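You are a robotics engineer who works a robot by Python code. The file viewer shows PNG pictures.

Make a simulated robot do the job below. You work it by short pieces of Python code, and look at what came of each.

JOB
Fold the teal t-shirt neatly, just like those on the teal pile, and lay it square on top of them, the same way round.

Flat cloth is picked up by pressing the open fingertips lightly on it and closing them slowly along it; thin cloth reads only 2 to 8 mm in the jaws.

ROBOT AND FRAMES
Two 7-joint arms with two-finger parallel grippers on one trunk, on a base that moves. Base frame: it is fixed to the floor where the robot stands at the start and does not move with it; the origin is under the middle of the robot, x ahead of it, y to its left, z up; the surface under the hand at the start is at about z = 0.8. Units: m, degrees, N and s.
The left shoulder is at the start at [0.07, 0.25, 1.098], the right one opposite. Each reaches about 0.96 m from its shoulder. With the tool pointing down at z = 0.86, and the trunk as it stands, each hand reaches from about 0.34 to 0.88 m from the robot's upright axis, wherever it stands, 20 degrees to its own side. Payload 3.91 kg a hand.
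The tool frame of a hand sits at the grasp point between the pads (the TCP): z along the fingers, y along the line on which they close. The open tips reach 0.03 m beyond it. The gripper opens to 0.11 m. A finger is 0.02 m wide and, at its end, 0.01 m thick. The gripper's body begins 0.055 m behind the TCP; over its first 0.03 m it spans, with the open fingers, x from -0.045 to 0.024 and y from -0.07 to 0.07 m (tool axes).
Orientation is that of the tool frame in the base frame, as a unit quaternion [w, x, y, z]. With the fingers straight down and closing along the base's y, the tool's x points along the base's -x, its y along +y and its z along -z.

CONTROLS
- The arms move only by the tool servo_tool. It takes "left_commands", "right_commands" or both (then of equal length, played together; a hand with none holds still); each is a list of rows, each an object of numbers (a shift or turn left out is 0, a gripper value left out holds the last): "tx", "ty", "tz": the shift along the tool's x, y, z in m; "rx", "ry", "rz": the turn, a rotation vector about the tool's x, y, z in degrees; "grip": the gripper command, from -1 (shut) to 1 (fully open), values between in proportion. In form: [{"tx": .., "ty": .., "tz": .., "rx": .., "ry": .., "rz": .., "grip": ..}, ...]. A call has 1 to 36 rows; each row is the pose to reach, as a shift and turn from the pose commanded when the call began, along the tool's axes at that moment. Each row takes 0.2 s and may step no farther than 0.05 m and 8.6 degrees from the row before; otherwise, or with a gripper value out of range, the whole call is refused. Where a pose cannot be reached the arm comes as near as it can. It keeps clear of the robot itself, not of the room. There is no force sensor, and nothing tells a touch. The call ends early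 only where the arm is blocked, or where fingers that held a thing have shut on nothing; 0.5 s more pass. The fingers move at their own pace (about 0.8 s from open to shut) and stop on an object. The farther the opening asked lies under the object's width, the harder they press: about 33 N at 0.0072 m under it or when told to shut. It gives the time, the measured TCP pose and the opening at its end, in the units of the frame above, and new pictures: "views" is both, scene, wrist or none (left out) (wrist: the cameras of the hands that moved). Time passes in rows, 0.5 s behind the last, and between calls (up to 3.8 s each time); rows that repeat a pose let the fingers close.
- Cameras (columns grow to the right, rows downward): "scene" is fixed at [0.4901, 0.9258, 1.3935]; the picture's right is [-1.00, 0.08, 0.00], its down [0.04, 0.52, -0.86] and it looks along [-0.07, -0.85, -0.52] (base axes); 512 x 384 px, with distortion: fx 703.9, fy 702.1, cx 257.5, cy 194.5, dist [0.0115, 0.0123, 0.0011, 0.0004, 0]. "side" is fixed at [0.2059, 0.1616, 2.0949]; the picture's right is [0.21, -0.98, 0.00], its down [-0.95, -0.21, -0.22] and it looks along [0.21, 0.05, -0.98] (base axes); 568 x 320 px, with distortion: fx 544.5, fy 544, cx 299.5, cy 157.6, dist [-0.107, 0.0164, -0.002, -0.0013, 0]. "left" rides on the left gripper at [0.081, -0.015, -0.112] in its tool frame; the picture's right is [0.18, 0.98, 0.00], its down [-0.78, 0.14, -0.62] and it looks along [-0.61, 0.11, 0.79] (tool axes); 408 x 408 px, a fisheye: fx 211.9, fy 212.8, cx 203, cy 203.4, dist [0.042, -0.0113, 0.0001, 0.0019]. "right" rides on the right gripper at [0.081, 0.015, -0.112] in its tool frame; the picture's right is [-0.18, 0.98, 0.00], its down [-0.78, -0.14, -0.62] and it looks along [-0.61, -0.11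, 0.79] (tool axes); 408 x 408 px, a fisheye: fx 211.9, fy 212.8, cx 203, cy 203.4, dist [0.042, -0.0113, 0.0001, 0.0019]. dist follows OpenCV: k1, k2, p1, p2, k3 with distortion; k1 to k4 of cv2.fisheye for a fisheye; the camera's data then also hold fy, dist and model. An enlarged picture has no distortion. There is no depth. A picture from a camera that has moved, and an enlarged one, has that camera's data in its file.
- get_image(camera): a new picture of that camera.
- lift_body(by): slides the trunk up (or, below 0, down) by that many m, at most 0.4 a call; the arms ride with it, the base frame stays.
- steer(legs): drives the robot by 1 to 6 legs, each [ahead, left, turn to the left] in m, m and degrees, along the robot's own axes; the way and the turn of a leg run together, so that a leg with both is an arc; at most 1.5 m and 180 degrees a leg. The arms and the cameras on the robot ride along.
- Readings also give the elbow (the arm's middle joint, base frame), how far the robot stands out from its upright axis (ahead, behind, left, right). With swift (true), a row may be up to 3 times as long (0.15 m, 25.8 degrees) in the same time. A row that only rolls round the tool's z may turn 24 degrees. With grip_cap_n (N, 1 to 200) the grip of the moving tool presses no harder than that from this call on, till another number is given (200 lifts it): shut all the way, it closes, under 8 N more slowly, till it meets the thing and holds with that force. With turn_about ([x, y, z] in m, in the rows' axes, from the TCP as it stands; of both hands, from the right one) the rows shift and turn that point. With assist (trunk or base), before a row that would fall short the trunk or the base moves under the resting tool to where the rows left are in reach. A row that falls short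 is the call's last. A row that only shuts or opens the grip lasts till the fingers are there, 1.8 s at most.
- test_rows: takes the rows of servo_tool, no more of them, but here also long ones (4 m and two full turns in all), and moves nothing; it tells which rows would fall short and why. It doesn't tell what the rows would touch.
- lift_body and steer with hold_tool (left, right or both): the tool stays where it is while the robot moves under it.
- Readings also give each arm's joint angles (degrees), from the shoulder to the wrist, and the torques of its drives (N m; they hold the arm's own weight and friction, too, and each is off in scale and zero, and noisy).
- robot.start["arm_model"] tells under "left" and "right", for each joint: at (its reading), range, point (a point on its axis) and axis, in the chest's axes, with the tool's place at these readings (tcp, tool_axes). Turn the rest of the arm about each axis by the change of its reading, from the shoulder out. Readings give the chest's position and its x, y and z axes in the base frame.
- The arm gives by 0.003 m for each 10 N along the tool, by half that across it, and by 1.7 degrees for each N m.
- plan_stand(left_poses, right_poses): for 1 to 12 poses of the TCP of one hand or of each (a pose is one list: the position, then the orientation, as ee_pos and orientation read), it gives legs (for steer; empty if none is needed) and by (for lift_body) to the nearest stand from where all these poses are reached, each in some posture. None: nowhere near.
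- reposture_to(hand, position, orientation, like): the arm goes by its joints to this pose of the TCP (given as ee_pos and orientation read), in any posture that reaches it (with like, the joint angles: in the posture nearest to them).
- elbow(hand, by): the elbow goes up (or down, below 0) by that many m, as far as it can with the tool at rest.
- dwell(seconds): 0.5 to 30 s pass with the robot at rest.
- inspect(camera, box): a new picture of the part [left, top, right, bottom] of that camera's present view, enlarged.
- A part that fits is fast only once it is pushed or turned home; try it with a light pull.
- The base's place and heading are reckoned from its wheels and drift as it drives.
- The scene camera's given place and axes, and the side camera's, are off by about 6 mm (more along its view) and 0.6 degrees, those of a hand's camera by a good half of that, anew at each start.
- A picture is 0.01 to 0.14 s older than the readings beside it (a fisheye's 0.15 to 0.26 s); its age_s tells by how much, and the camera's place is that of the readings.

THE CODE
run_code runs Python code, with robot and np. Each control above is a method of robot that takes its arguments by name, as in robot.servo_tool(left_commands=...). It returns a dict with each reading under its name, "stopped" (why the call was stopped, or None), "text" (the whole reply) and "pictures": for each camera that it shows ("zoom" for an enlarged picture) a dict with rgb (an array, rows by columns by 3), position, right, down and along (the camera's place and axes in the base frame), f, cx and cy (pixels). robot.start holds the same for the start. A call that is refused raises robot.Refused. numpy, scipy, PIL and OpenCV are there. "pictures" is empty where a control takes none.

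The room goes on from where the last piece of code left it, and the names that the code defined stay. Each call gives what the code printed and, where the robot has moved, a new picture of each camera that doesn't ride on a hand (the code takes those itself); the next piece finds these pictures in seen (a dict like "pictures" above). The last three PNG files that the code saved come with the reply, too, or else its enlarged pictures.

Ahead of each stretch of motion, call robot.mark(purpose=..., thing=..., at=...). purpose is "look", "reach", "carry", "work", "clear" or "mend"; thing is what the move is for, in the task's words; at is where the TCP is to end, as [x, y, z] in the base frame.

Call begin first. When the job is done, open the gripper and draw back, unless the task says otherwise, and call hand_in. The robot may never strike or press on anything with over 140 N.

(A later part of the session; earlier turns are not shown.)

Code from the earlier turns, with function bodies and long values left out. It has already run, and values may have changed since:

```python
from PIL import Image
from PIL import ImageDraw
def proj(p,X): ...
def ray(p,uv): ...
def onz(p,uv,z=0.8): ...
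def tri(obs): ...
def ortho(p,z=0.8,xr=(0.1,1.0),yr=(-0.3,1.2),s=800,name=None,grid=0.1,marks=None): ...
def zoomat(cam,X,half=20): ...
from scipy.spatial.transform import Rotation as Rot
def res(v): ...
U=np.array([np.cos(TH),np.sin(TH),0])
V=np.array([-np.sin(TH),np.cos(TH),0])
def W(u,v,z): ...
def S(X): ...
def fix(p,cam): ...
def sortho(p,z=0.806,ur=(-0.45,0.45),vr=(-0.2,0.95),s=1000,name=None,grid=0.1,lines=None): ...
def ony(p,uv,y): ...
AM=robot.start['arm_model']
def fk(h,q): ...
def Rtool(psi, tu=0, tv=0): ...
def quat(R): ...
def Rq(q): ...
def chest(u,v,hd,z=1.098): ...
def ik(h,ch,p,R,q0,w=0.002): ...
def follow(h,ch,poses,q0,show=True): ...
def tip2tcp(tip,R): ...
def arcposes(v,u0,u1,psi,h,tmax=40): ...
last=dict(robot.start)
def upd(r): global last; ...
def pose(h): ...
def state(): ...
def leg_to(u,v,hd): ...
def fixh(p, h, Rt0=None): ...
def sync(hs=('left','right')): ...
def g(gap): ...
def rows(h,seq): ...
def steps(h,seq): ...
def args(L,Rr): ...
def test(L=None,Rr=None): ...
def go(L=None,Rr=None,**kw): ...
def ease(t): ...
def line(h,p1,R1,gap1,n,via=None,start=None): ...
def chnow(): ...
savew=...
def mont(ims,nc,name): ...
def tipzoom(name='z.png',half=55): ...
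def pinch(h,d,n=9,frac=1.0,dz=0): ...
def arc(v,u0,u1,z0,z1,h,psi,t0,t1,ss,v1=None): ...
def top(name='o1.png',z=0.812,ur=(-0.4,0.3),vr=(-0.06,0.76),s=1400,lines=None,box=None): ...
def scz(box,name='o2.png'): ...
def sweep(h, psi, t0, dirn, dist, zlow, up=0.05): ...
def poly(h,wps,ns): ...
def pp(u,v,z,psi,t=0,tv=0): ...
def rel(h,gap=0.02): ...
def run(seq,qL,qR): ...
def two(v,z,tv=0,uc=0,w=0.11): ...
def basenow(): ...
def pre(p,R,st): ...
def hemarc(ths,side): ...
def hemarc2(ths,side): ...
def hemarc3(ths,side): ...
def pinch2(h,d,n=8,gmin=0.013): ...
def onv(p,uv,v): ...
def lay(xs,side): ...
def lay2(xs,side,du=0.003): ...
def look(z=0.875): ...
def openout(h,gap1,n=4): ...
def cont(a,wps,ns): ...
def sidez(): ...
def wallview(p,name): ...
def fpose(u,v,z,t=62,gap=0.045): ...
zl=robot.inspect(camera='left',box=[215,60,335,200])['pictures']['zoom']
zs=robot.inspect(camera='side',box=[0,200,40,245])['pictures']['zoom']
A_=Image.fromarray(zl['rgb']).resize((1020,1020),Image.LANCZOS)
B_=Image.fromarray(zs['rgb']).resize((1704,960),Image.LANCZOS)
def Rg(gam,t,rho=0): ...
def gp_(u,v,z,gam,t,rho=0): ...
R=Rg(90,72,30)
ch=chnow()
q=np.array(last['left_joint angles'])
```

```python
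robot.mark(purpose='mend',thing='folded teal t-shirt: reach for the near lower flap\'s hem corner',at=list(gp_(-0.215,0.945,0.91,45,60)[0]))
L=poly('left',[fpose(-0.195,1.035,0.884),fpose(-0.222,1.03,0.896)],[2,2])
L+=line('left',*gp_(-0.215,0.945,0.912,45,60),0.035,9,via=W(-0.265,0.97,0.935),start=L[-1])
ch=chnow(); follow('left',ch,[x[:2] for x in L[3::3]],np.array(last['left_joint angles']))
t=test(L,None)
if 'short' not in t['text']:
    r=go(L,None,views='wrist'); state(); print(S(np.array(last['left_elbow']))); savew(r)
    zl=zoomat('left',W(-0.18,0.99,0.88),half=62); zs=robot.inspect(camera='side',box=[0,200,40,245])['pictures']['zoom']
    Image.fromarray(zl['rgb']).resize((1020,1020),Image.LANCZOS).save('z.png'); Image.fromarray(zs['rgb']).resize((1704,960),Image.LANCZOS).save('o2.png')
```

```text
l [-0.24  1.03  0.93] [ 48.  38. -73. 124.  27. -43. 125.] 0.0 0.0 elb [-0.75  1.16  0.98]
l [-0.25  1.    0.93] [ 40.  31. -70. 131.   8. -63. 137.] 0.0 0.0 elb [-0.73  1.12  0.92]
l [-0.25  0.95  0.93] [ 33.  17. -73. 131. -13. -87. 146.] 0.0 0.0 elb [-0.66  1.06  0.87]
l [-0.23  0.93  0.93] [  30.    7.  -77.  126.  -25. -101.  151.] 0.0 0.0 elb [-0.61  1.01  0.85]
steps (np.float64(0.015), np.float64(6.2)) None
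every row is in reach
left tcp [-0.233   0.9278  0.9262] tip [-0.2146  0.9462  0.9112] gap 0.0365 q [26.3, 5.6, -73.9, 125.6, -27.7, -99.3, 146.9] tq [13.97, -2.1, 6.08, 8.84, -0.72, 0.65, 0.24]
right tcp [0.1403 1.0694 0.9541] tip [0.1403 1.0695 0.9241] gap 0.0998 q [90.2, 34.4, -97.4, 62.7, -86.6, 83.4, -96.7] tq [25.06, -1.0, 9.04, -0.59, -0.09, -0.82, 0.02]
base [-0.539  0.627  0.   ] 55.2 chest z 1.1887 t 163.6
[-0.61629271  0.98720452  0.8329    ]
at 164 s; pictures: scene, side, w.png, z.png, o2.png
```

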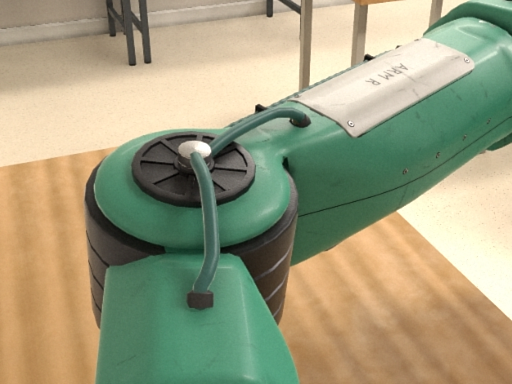

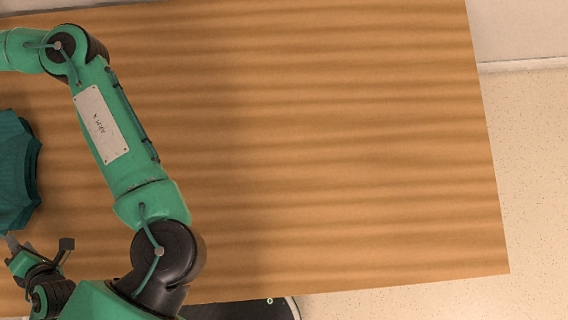

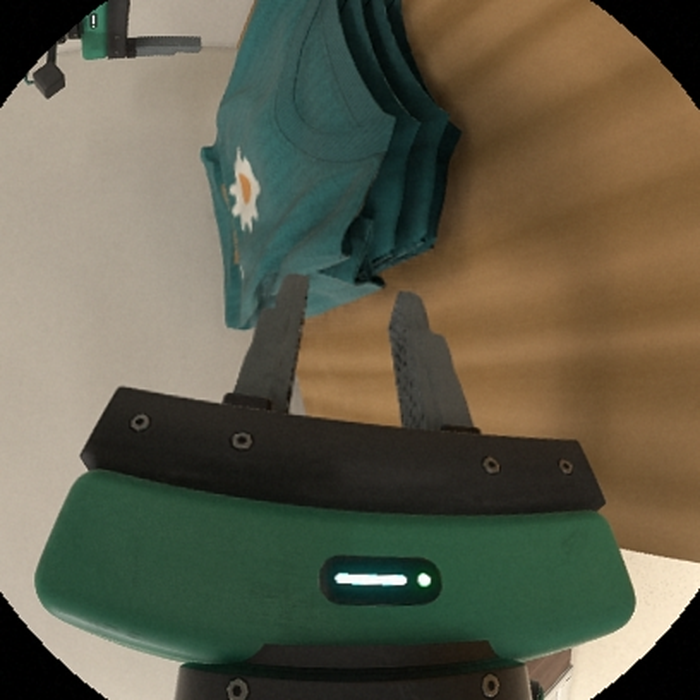

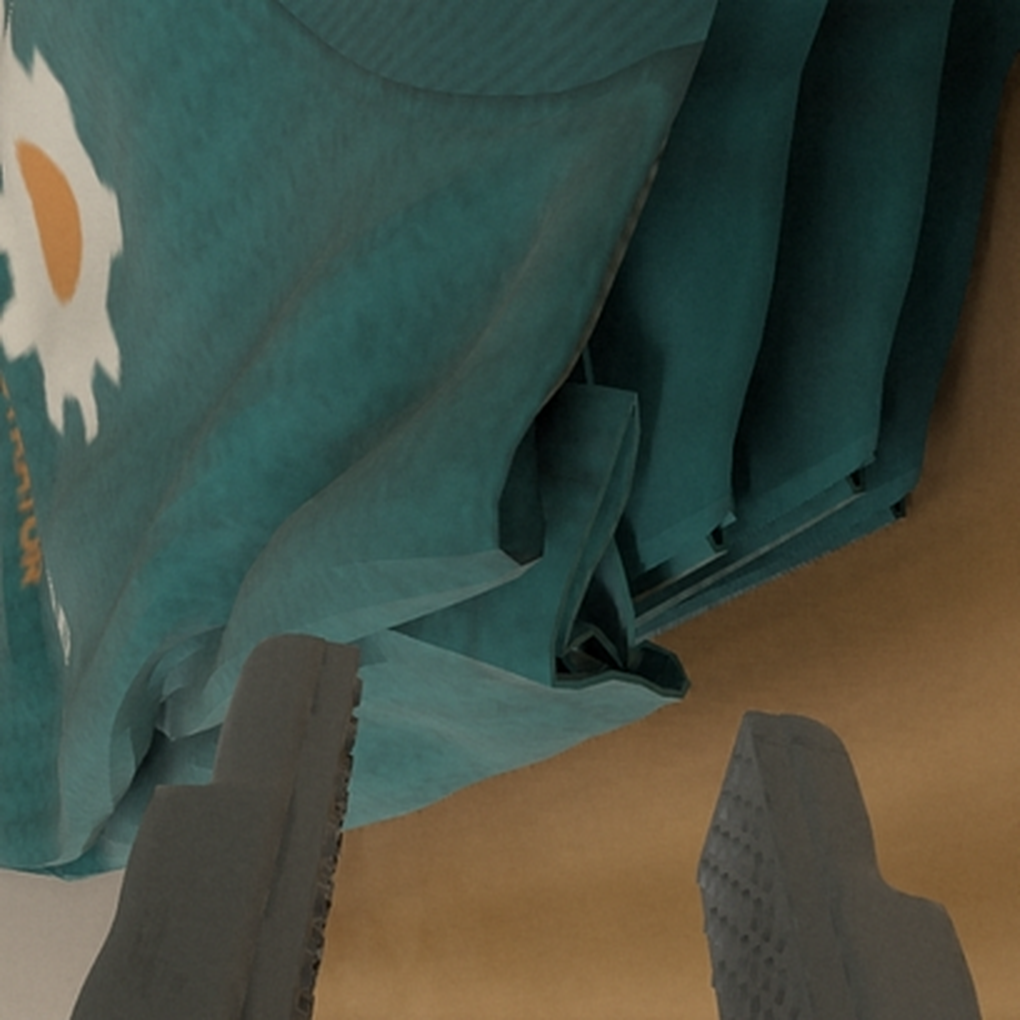

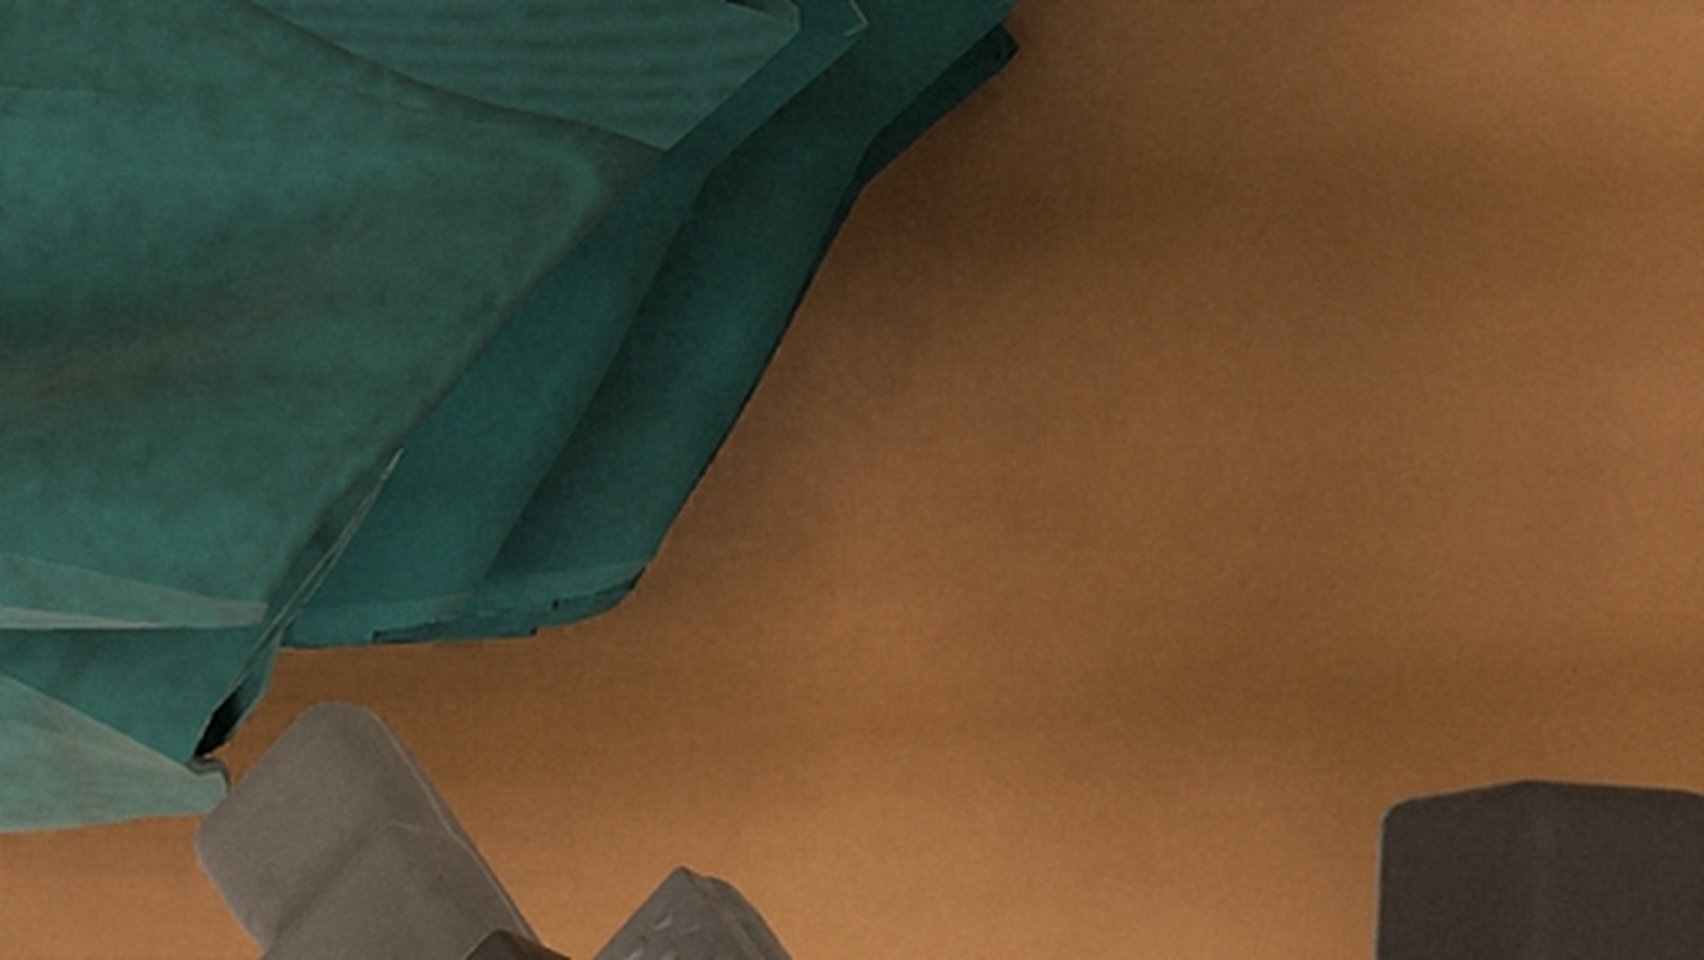

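```python
print(state())
from PIL import Image
for c in ['left','right','scene']:
    r=robot.get_image(camera=c)
    p=r['pictures'][c]
    im=Image.fromarray(p['rgb']); im=im.resize((im.width*2,im.height*2),Image.LANCZOS); im.save(f'/tmp/cur_{c}.png')
```

```text
left tcp [-0.233   0.9278  0.9262] tip [-0.2146  0.9462  0.9112] gap 0.0365 q [26.3, 5.6, -73.9, 125.6, -27.7, -99.3, 146.9] tq [13.97, -2.1, 6.08, 8.84, -0.72, 0.65, 0.24]
right tcp [0.1403 1.0694 0.9541] tip [0.1403 1.0695 0.9241] gap 0.0998 q [90.2, 34.4, -97.4, 62.7, -86.6, 83.4, -96.7] tq [25.06, -1.0, 9.04, -0.59, -0.09, -0.82, 0.02]
base [-0.539  0.627  0.   ] 55.2 chest z 1.1887 t 163.6
None
at 164 s; pictures: cur_left.png, cur_right.png, cur_scene.png
```

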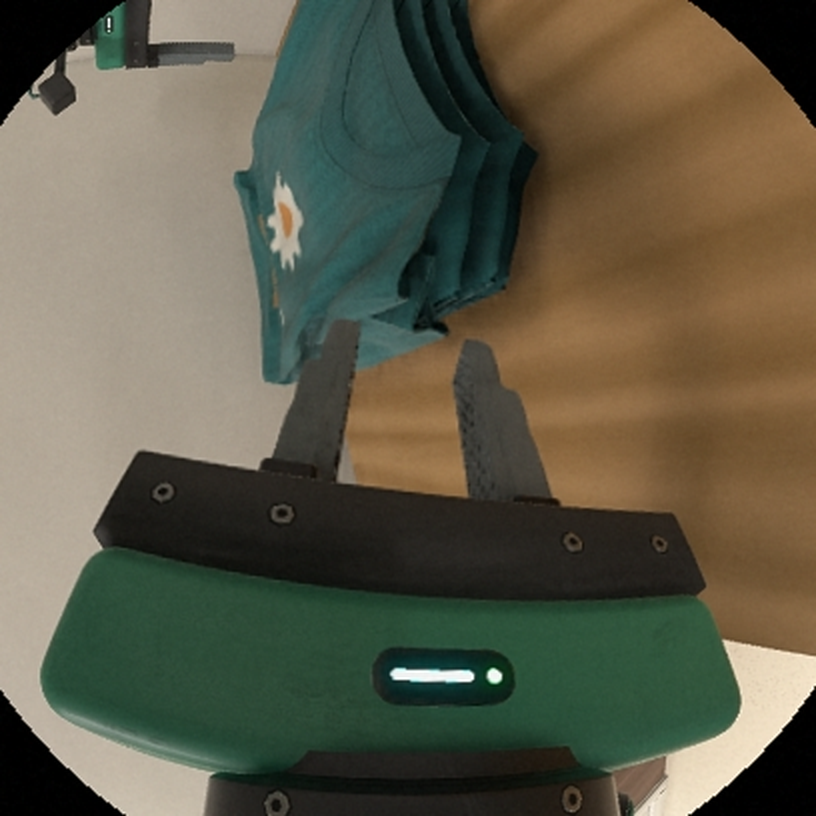

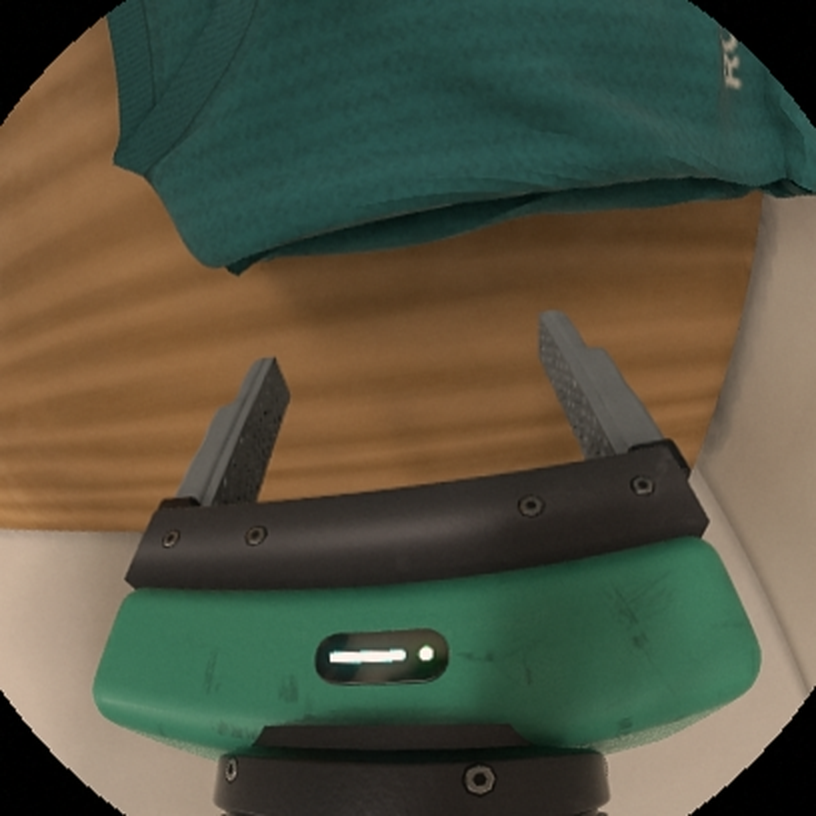

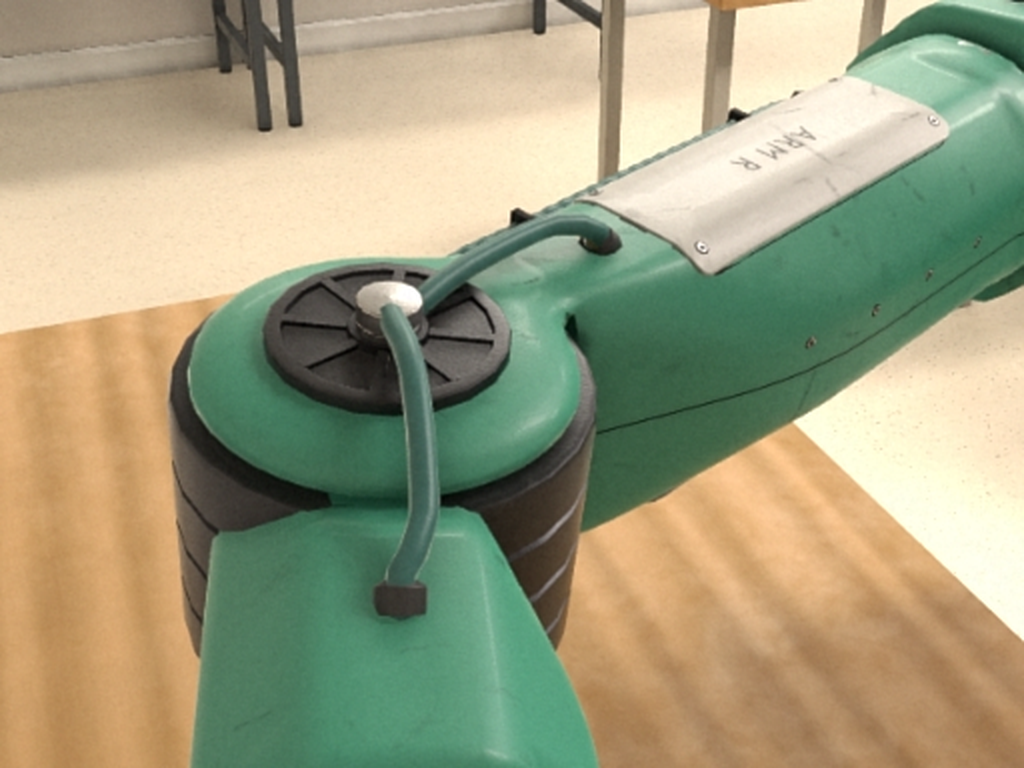

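```python
zl2=robot.inspect(camera='left',box=[150,100,260,210])['pictures']['zoom']
print(zl2['rgb'].shape)
Image.fromarray(zl2['rgb']).resize((1000,1000),Image.LANCZOS).rotate(-90).save('a.png')
zs2=robot.inspect(camera='side',box=[0,190,90,250])['pictures']['zoom']
print(zs2['rgb'].shape)
Image.fromarray(zs2['rgb']).resize((zs2['rgb'].shape[1]*2,zs2['rgb'].shape[0]*2),Image.LANCZOS).save('b.png')
Image.fromarray(robot.get_image(camera='side')['pictures']['side']['rgb']).resize((1136,640),Image.LANCZOS).save('c.png')
```

```text
(408, 408, 3)
(319, 568, 3)
at 164 s; pictures: a.png, b.png, c.png
```

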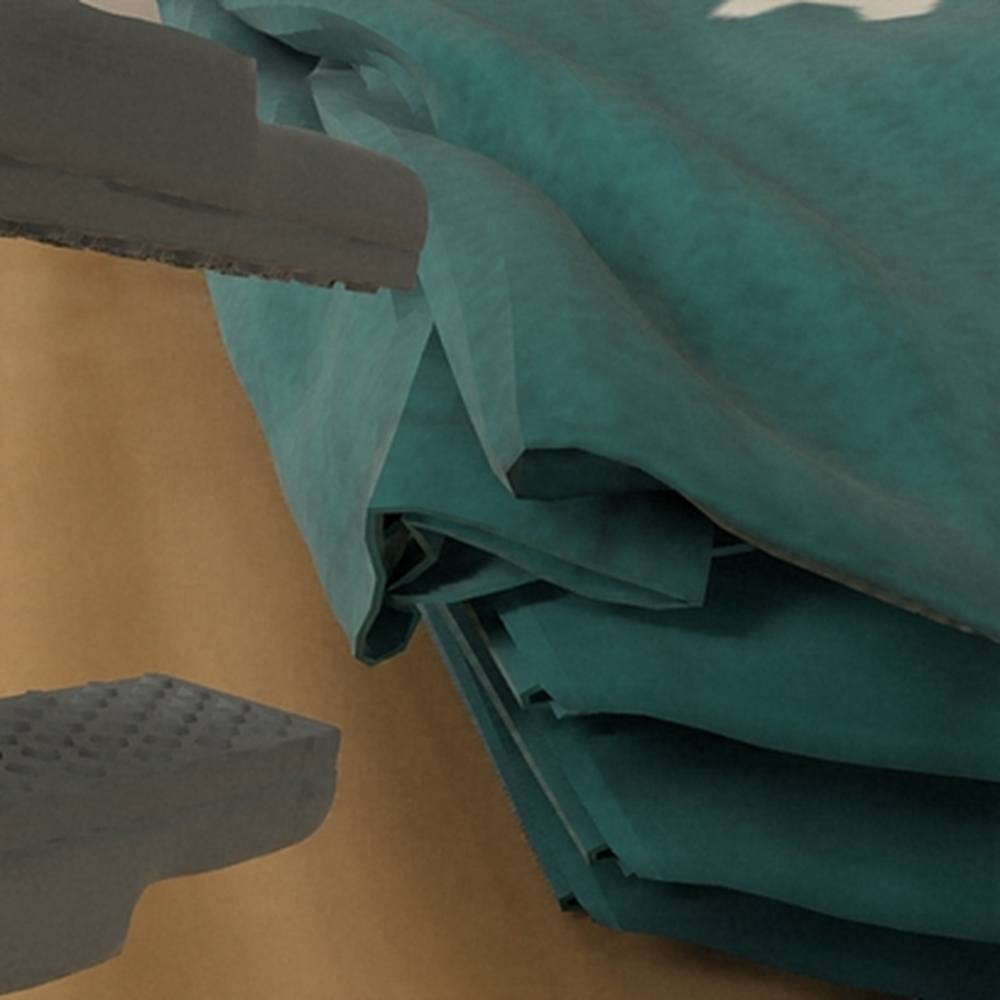

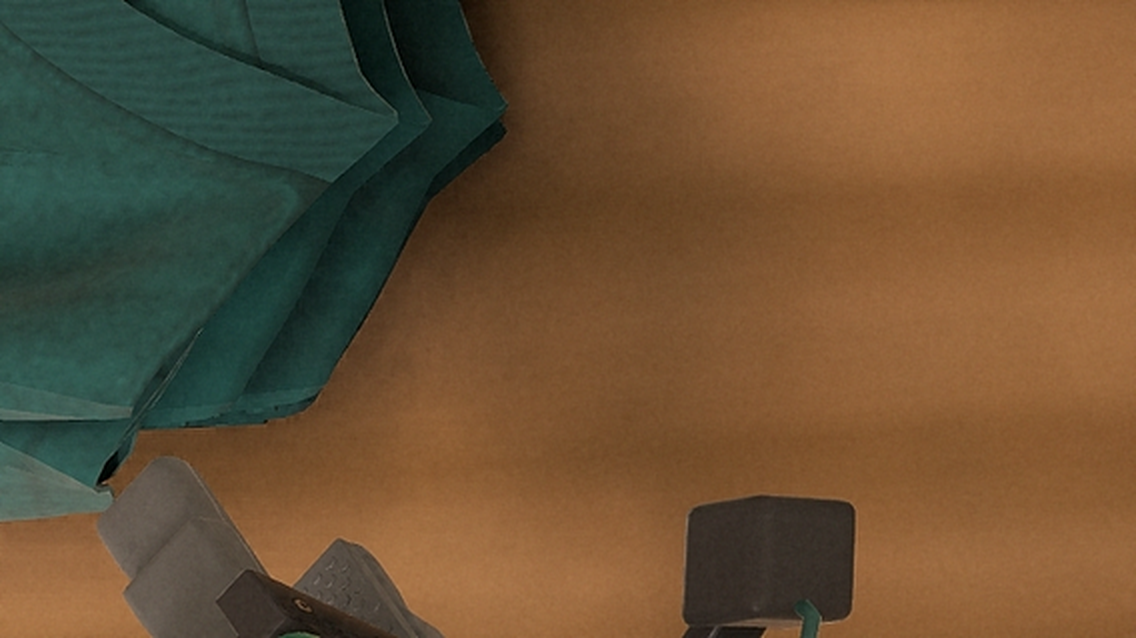

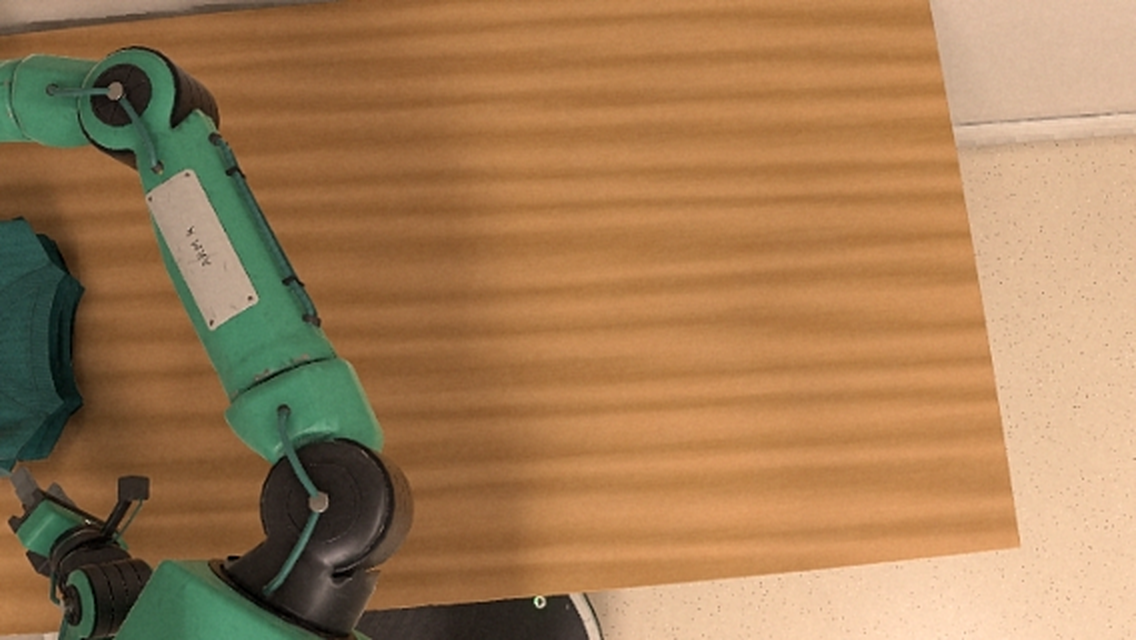

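```python
def ra(x,y): return (y*0.408,(1000-x)*0.408)
ZL=fixh(zl2,'left'); ZS=fix(zs2,'side')
pts={'seam':((700,603),(202,328)),'bend':((372,510),(97,487)),'bulge':((365,662),(112,500)),'upsh':((517,495),(134,417))}
for k,(a,b) in pts.items():
    X,e=tri([(ZL,ra(*a)),(ZS,(b[0]/2,b[1]/2))]); print(k,S(X).round(4),e)
    X,e=tri([(zl2,ra(*a)),(ZS,(b[0]/2,b[1]/2))]); print('  raw',S(X).round(4),e)
print('cam',S(ZL['position']).round(4),S(zl2['position']).round(4))
p,R=pose('left')
print('axes uvz: x',(R[:,0]@U).round(2),(R[:,0]@V).round(2),R[2,0].round(2),' y',(R[:,1]@U).round(2),(R[:,1]@V).round(2),R[2,1].round(2),' z',(R[:,2]@U).round(2),(R[:,2]@V).round(2),R[2,2].round(2))
g=last['left_finger_gap']
for sy in(1,-1):
  for sx in (1,-1):
    X=p+0.03*R[:,2]+sy*g/2*R[:,1]+sx*0.008*R[:,0]
    q=proj(ZL,X)/0.408; q2=proj(zl2,X)/0.408
    print(sy,sx,S(X).round(4),'left',(1000-q[1]).round(0),q[0].round(0),'raw',(1000-q2[1]).round(0),q2[0].round(0),'side',(proj(ZS,X)*2).round(0))
for k,a in {'pile3 sh':(560,712),'pile2 sh':(622,872),'pile1 sh':(600,925)}.items():
    for z in (0.85,0.83,0.81): print(k,z,S(onz(ZL,ra(*a),z)).round(3))
```

```text
seam [-0.1627  0.9947  0.8522] [np.float64(0.0032), np.float64(0.0032)]
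  raw [-0.1611  0.9934  0.8526] [np.float64(0.0052), np.float64(0.0052)]
bend [-0.1995  1.0112  0.866 ] [np.float64(0.0011), np.float64(0.0011)]
  raw [-0.1974  1.0114  0.8648] [np.float64(0.0031), np.float64(0.0031)]
bulge [-0.199   1.0287  0.8275] [np.float64(0.0004), np.float64(0.0004)]
  raw [-0.1968  1.0293  0.8257] [np.float64(0.0025), np.float64(0.0025)]
upsh [-0.184   1.0002  0.8709] [np.float64(0.0026), np.float64(0.0026)]
  raw [-0.1822  0.9996  0.8705] [np.float64(0.0046), np.float64(0.0046)]
cam [-0.2401  0.8063  0.9953] [-0.2387  0.8062  0.9952]
axes uvz: x 0.71 -0.71 0.0  y -0.35 -0.36 -0.87  z 0.61 0.61 -0.5
1 1 [-0.2154  0.934   0.8954] left 379.0 690.0 raw 345.0 689.0 side [382. 514.]
1 -1 [-0.2267  0.9453  0.8954] left 234.0 648.0 raw 201.0 648.0 side [329. 572.]
-1 1 [-0.2025  0.947   0.927 ] left 446.0 293.0 raw 409.0 292.0 side [247. 449.]
-1 -1 [-0.2139  0.9583  0.927 ] left 293.0 274.0 raw 259.0 273.0 side [192. 508.]
pile3 sh 0.85 [-0.184  0.98   0.85 ]
pile3 sh 0.83 [-0.176  1.004  0.83 ]
pile3 sh 0.81 [-0.168  1.028  0.81 ]
pile2 sh 0.85 [-0.187  0.951  0.85 ]
pile2 sh 0.83 [-0.18   0.971  0.83 ]
pile2 sh 0.81 [-0.173  0.99   0.81 ]
pile1 sh 0.85 [-0.193  0.944  0.85 ]
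pile1 sh 0.83 [-0.186  0.963  0.83 ]
pile1 sh 0.81 [-0.179  0.982  0.81 ]
at 164 s; pictures: none, as the robot has not moved
```

```python
def clear(h,ch,q):
    E=[S(ch[0]+ch[1]@x) for x in fk(h,q)[2]]
    pts_=np.array([a+(b-a)*t for a,b in((E[1],E[3]),(E[3],E[5])) for t in np.linspace(0,1,20)])
    du=np.maximum(-0.389-pts_[:,0],0); dz=np.maximum(pts_[:,2]-0.803,0)
    return np.hypot(du,dz).min().round(3),E[3].round(2),E[5].round(2)
ch=chnow(); q0=np.array(last['left_joint angles'])
print(np.array(AM['left']['range']).round(0).tolist(), last['left_elbow'], last['trunk travel left (down, up)'])
for gam,t in((45,60),(45,70),(55,60),(60,65)):
    q=q0.copy(); print(gam,t)
    for w in [(-0.197,0.957,0.885),(-0.17,0.99,0.868),(-0.125,0.98,0.872),(-0.085,0.977,0.874),(-0.11,0.94,0.89)]:
        p,R=gp_(*w,gam,t); q,e,er=ik('left',ch,p,R,q); print('  ',w,q.round(0),round(e,4),round(er,1),clear('left',ch,q))
```

```text
[[-66.0, 170.0], [-23.0, 147.0], [-147.0, 147.0], [2.0, 144.0], [-164.0, 164.0], [-115.0, 115.0], [-172.0, 172.0]] [-0.2461, 0.6899, 0.8329] [-0.624, 0.316]
45 60
   (-0.197, 0.957, 0.885) [ 26.   7. -73. 121. -27. -94. 149.] 0.0 0.0 (np.float64(0.14), array([-0.62,  0.99,  0.83]), array([-0.33,  0.82,  1.  ]))
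   (-0.17, 0.99, 0.868) [ 28.   7. -71. 115. -24. -88. 150.] 0.0 0.0 (np.float64(0.126), array([-0.62,  1.  ,  0.84]), array([-0.3 ,  0.86,  0.98]))
   (-0.125, 0.98, 0.872) [ 30.   1. -71. 108. -23. -87. 150.] 0.0 0.0 (np.float64(0.114), array([-0.57,  0.99,  0.85]), array([-0.26,  0.85,  0.98]))
   (-0.085, 0.977, 0.874) [ 33.  -4. -70. 101. -23. -85. 151.] 0.0 0.0 (np.float64(0.107), array([-0.54,  0.98,  0.86]), array([-0.22,  0.84,  0.98]))
   (-0.11, 0.94, 0.89) [ 31.  -4. -73. 107. -26. -92. 150.] 0.0 0.0 (np.float64(0.111), array([-0.54,  0.97,  0.85]), array([-0.24,  0.81,  1.  ]))
45 70
   (-0.197, 0.957, 0.885) [ 26.   9. -79. 119. -37. -88. 155.] 0.0 0.0 (np.float64(0.127), array([-0.64,  1.  ,  0.84]), array([-0.34,  0.81,  0.96]))
   (-0.17, 0.99, 0.868) [ 29.  10. -76. 114. -34. -83. 158.] 0.0 0.0 (np.float64(0.112), array([-0.63,  1.01,  0.84]), array([-0.32,  0.84,  0.94]))
   (-0.125, 0.98, 0.872) [ 31.   4. -76. 107. -34. -82. 157.] 0.0 0.0 (np.float64(0.102), array([-0.59,  1.  ,  0.85]), array([-0.27,  0.83,  0.95]))
   (-0.085, 0.977, 0.874) [ 33.  -1. -75. 100. -33. -81. 158.] 0.0 0.0 (np.float64(0.096), array([-0.55,  0.99,  0.86]), array([-0.23,  0.83,  0.95]))
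   (-0.11, 0.94, 0.89) [ 30.  -2. -77. 106. -35. -87. 156.] 0.0 0.0 (np.float64(0.103), array([-0.56,  0.98,  0.85]), array([-0.26,  0.79,  0.97]))
55 60
   (-0.197, 0.957, 0.885) [  25.    2.  -74.  117.  -33. -101.  153.] 0.0 0.0 (np.float64(0.126), array([-0.59,  0.97,  0.83]), array([-0.31,  0.8 ,  1.  ]))
   (-0.17, 0.99, 0.868) [ 27.   2. -71. 111. -30. -96. 154.] 0.0 0.0 (np.float64(0.114), array([-0.59,  0.98,  0.84]), array([-0.28,  0.83,  0.98]))
   (-0.125, 0.98, 0.872) [ 29.  -4. -70. 103. -30. -94. 155.] 0.0 0.0 (np.float64(0.103), array([-0.55,  0.96,  0.85]), array([-0.23,  0.82,  0.98]))
   (-0.085, 0.977, 0.874) [ 32.  -9. -70.  96. -29. -92. 155.] 0.0 0.0 (np.float64(0.098), array([-0.52,  0.96,  0.86]), array([-0.19,  0.82,  0.98]))
   (-0.11, 0.94, 0.89) [ 30.  -9. -73. 102. -32. -98. 154.] 0.0 0.0 (np.float64(0.102), array([-0.52,  0.94,  0.85]), array([-0.22,  0.78,  1.  ]))
60 65
   (-0.197, 0.957, 0.885) [  25.    0.  -76.  113.  -41. -103.  157.] 0.0 0.0 (np.float64(0.114), array([-0.59,  0.96,  0.83]), array([-0.3 ,  0.78,  0.98]))
   (-0.17, 0.99, 0.868) [ 27.   1. -73. 108. -37. -97. 159.] 0.0 0.0 (np.float64(0.103), array([-0.58,  0.97,  0.84]), array([-0.27,  0.82,  0.96]))
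   (-0.125, 0.98, 0.872) [ 29.  -5. -73. 100. -37. -96. 159.] 0.0 0.0 (np.float64(0.094), array([-0.54,  0.96,  0.85]), array([-0.22,  0.81,  0.97]))
   (-0.085, 0.977, 0.874) [ 31. -10. -72.  93. -36. -94. 160.] 0.0 0.0 (np.float64(0.092), array([-0.51,  0.95,  0.86]), array([-0.18,  0.8 ,  0.97]))
   (-0.11, 0.94, 0.89) [  29.  -10.  -75.   98.  -39. -100.  159.] 0.0 0.0 (np.float64(0.095), array([-0.51,  0.93,  0.85]), array([-0.21,  0.77,  0.98]))
at 164 s; pictures: none, as the robot has not moved
```

```python
p1,R1=gp_(-0.192,0.960,0.881,55,70)
L=line('left',p1,R1,0.02,5)
t=test(L,None)
if 'short' not in t['text']:
    robot.mark(purpose='mend',thing='teal t-shirt, hem corner of the near side flap',at=[float(x) for x in p1])
    r=go(L,None); print(r['stopped'])
state()
def lzr(half=60,name='a.png',off=0.04):
    p,R=pose('left'); z=zoomat('left',p+off*R[:,2],half=half)
    Image.fromarray(z['rgb']).resize((1000,1000),Image.LANCZOS).rotate(-90).save(name); return z
zl3=lzr()
zs3=robot.inspect(camera='side',box=[0,190,90,250])['pictures']['zoom']
Image.fromarray(zs3['rgb']).resize((1136,638),Image.LANCZOS).save('b.png')
```

```text
steps (np.float64(0.011), np.float64(3.5)) None
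Traceback (most recent call last):
  File "code85", line 4, in <module>
    t=test(L,None)
  File "code14", line 22, in test
    print('steps',L and steps('left',L),Rr and steps('right',Rr)); r=robot.test_rows(**args(L,Rr)); print(r['text']); return r
                                                                                       ~~~~^^^^^^
  File "code14", line 18, in args
    if L: kw['left_commands']=rows('left',L)
                              ~~~~^^^^^^^^^^
  File "code14", line 11, in rows
    out.append(dict(tx=float(t[0]),ty=float(t[1]),tz=float(t[2]),rx=float(rv[0]),ry=float(rv[1]),rz=float(rv[2]),grip=g(gap)))
                                                                                                                      ~^^^^^
TypeError: 'float' object is not callable
at 164 s; pictures: none, as the robot has not moved
```

```python
def g(gap): return float(np.clip(-1+2*gap/0.11,-1,1))
p1,R1=gp_(-0.192,0.960,0.881,55,70)
L=line('left',p1,R1,0.02,5)
tt=test(L,None)
if 'short' not in tt['text']:
    robot.mark(purpose='mend',thing='teal t-shirt, hem corner of the near side flap',at=[float(x) for x in p1])
    r=go(L,None); print(r['stopped'])
state()
def lzr(half=60,name='a.png',off=0.04):
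    p,R=pose('left'); z=zoomat('left',p+off*R[:,2],half=half)
    Image.fromarray(z['rgb']).resize((1000,1000),Image.LANCZOS).rotate(-90).save(name); return z
zl3=lzr()
zs3=robot.inspect(camera='side',box=[0,190,90,250])['pictures']['zoom']
Image.fromarray(zs3['rgb']).resize((1136,638),Image.LANCZOS).save('b.png')
```

```text
steps (np.float64(0.011), np.float64(3.5)) None
every row is in reach
None
left tcp [-0.2076  0.9379  0.8913] tip [-0.1914  0.9609  0.881 ] gap 0.0194 q [20.3, 2.4, -74.3, 113.7, -46.6, -92.3, 154.0] tq [12.71, -3.5, 4.85, 11.16, -0.86, 0.51, 0.13]
right tcp [0.1402 1.0695 0.954 ] tip [0.1401 1.0695 0.924 ] gap 0.0998 q [90.1, 34.4, -97.4, 62.6, -86.6, 83.3, -96.7] tq [25.16, 0.41, 8.37, -0.81, -0.18, -0.6, -0.02]
base [-0.539  0.627  0.   ] 55.2 chest z 1.1895 t 165.1
at 165 s; pictures: scene, side, a.png, b.png
```

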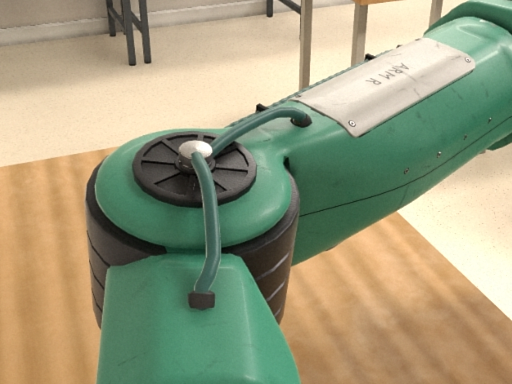

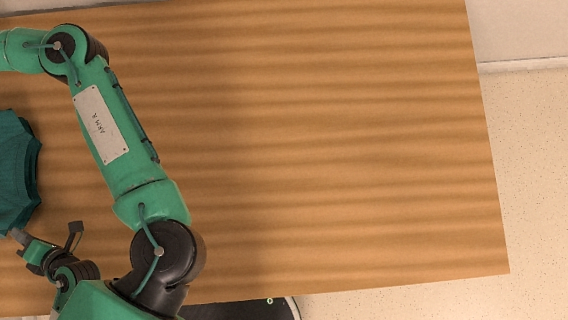

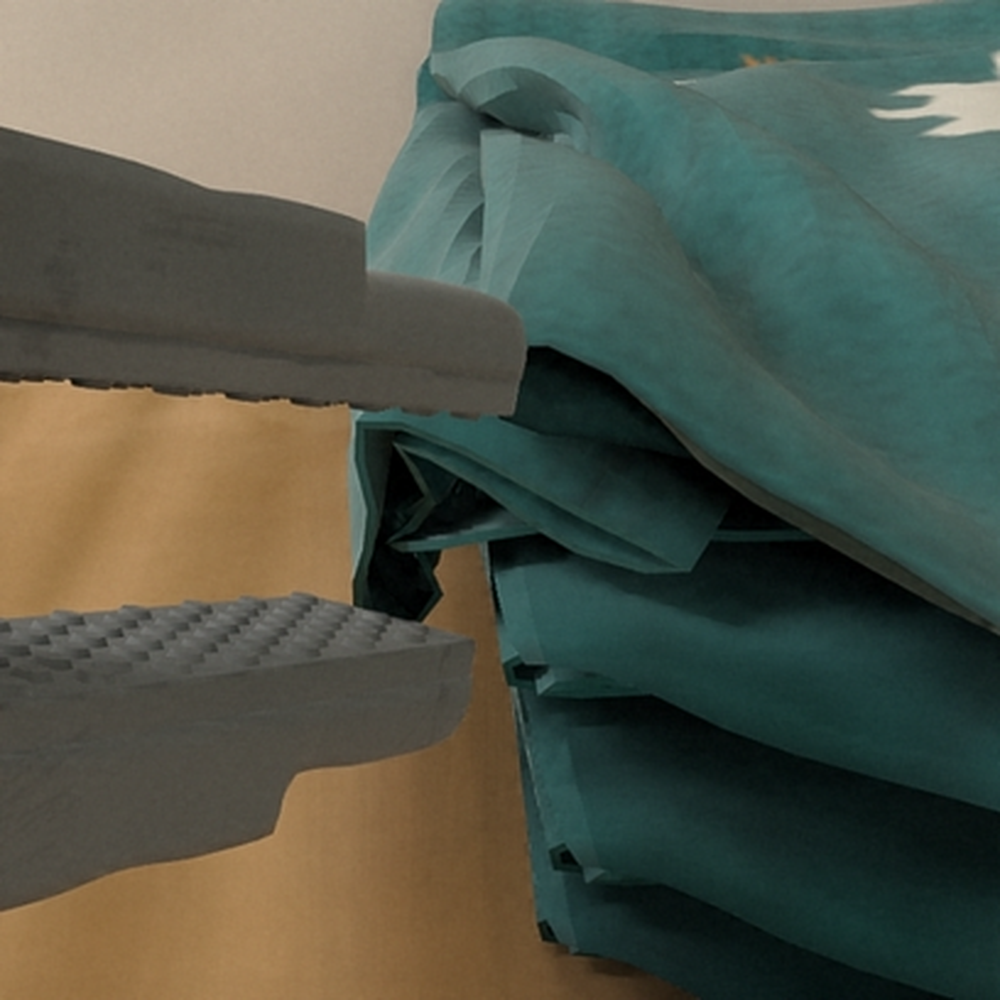

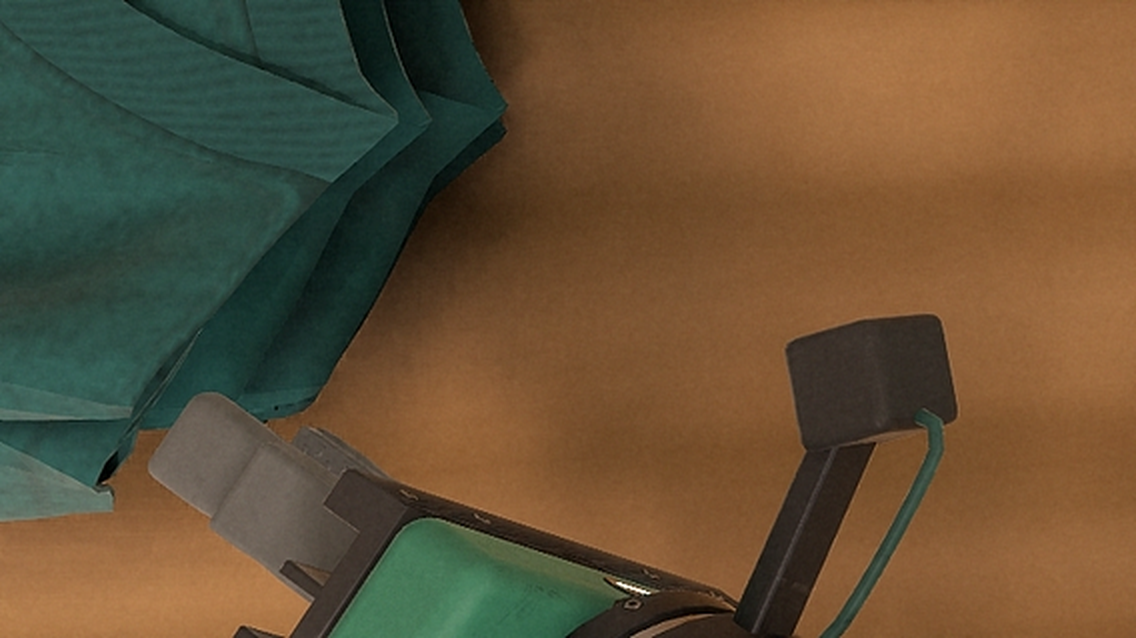

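```python
ft={'seam':((700,603),(692,571)),'seam2':((712,540),(728,510)),'bend':((372,510),(355,418)),'upsh_top':((578,448),(560,346)),'pile3sh':((556,706),(540,690)),'pile3c':((537,688),(522,662)),'pile2sh':((625,868),(590,872)),'inner':((388,595),(390,545)),'innertop':((405,520),(397,442))}
for nm,(a,b) in ft.items():
    X1,e1=tri([(zl2,ra(*a)),(zl3,ra(*b))]); X2,e2=tri([(fixh(zl2,'left'),ra(*a)),(fixh(zl3,'left'),ra(*b))])
    print(nm,'raw',S(X1).round(4),e1[0],'fix',S(X2).round(4),e2[0])
print(S(zl2['position']).round(3),S(zl3['position']).round(3))
def drawf(z,poses,name,pts=()):
    I=Image.fromarray(z['rgb']).resize((1000,1000),Image.LANCZOS).rotate(-90); d=ImageDraw.Draw(I)
    def px(X):
        q=proj(z,X)/0.408; return (1000-q[1],q[0])
    for (p,R,gp),col in poses:
        for sy in(1,-1):
            c=lambda x,y,zz:px(p+x*R[:,0]+sy*(gp/2+y)*R[:,1]+zz*R[:,2])
            d.line([c(.01,0,0),c(.01,0,.03),c(-.01,0,.03),c(-.01,0,0)],fill=col,width=2)
            d.line([c(.01,0,.03),c(.01,.01,.03),c(.01,.01,0)],fill=col,width=2)
            d.line([c(.01,.01,.03),c(-.01,.01,.03),c(-.01,0,.03)],fill=col,width=1)
    for X in pts:
        a,b=px(X); d.ellipse([a-4,b-4,a+4,b+4],outline=(255,255,0))
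    I.save(name)
drawf(zl3,[((*pose('left'),0.02),(255,0,0))],'a.png')
drawf(fixh(zl3,'left'),[((*pose('left'),0.02),(255,0,0))],'b.png')
```

```text
seam raw [-0.1617  0.9777  0.8628] 0.001 fix [-0.1643  0.9812  0.8617] 0.0009
seam2 raw [-0.1567  0.9844  0.867 ] 0.0014 fix [-0.1594  0.988   0.866 ] 0.0014
bend raw [-0.1985  0.9887  0.8794] 0.0008 fix [-0.2019  0.9913  0.8789] 0.0006
upsh_top raw [-0.1773  0.9736  0.8913] 0.0013 fix [-0.1802  0.9763  0.8908] 0.0012
pile3sh raw [-0.1768  0.9896  0.8418] 0.0006 fix [-0.1798  0.9932  0.8404] 0.0004
pile3c raw [-0.1792  0.9893  0.8459] 0.0008 fix [-0.1822  0.9928  0.8446] 0.0006
pile2sh raw [-0.1725  0.9774  0.8227] 0.001 fix [-0.1752  0.9813  0.8206] 0.0008
inner raw [-0.1947  1.0024  0.8568] 0.0008 fix [-0.1982  1.0055  0.8558] 0.0007
innertop raw [-0.1937  0.992   0.8749] 0.0009 fix [-0.1971  0.9947  0.8742] 0.0007
[-0.239  0.806  0.995] [-0.199  0.808  0.944]
at 165 s; pictures: a.png, b.png
```

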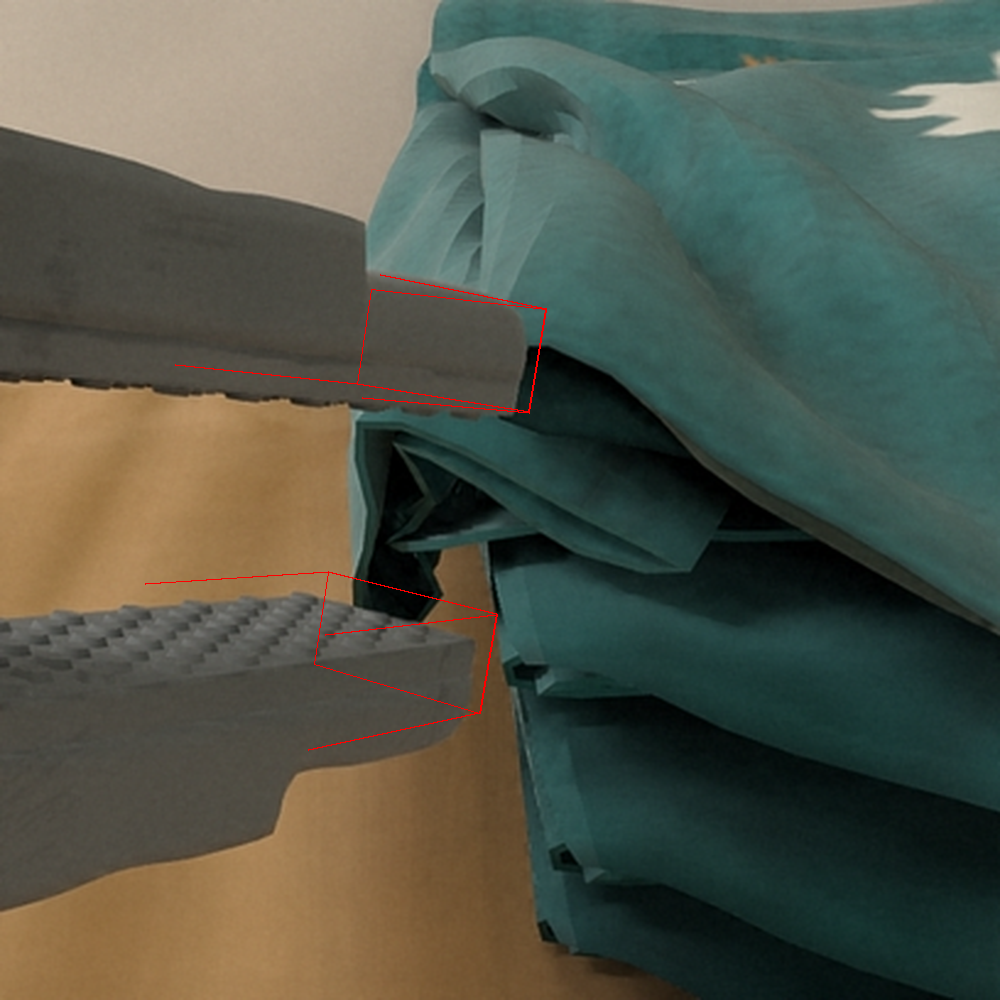

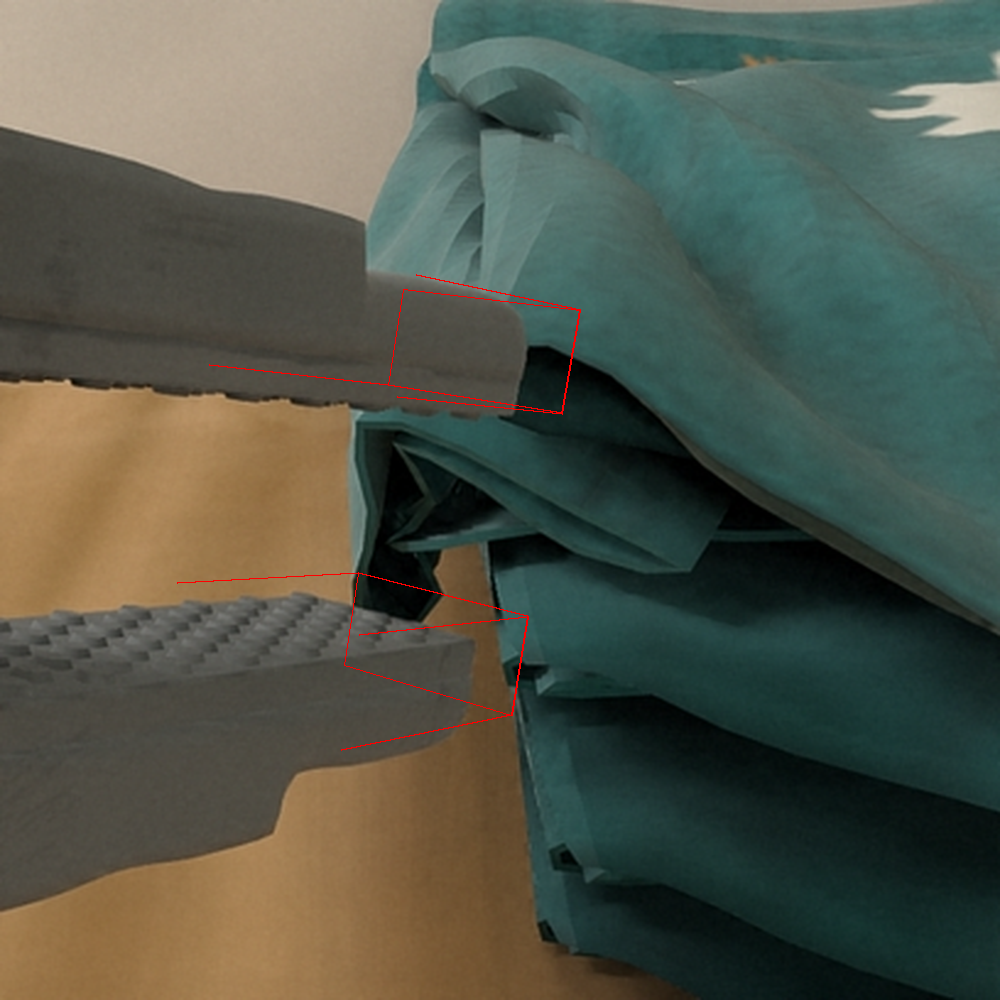

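```python
ft={'e1':((640,470),(612,376)),'e2':((712,528),(697,455)),'e3':((880,598),(815,535)),'leafmid':((560,565),(530,528)),'leafmid2':((605,595),(597,560)),'leaftop':((480,520),(450,437))}
for nm,(a,b) in ft.items():
    X1,e1=tri([(zl2,ra(*a)),(zl3,ra(*b))]); print(nm,S(X1).round(4),e1[0])
P1=gp_(-0.180,0.975,0.869,55,70); P2=gp_(-0.167,0.992,0.866,55,70)
drawf(zl3,[((*P1,0.016),(255,0,0)),((*P2,0.016),(255,255,0))],'a.png')
drawf(zl2,[((*P1,0.016),(255,0,0)),((*P2,0.016),(255,255,0))],'b.png')
```

```text
e1 [-0.1724  0.9688  0.8895] 0.001
e2 [-0.1641  0.9682  0.8803] 0.0014
e3 [-0.1566  0.948   0.8806] 0.0
leafmid [-0.1777  0.9845  0.8671] 0.0005
leafmid2 [-0.1708  0.9855  0.8612] 0.0008
leaftop [-0.1878  0.9805  0.8797] 0.0005
at 165 s; pictures: a.png, b.png
```

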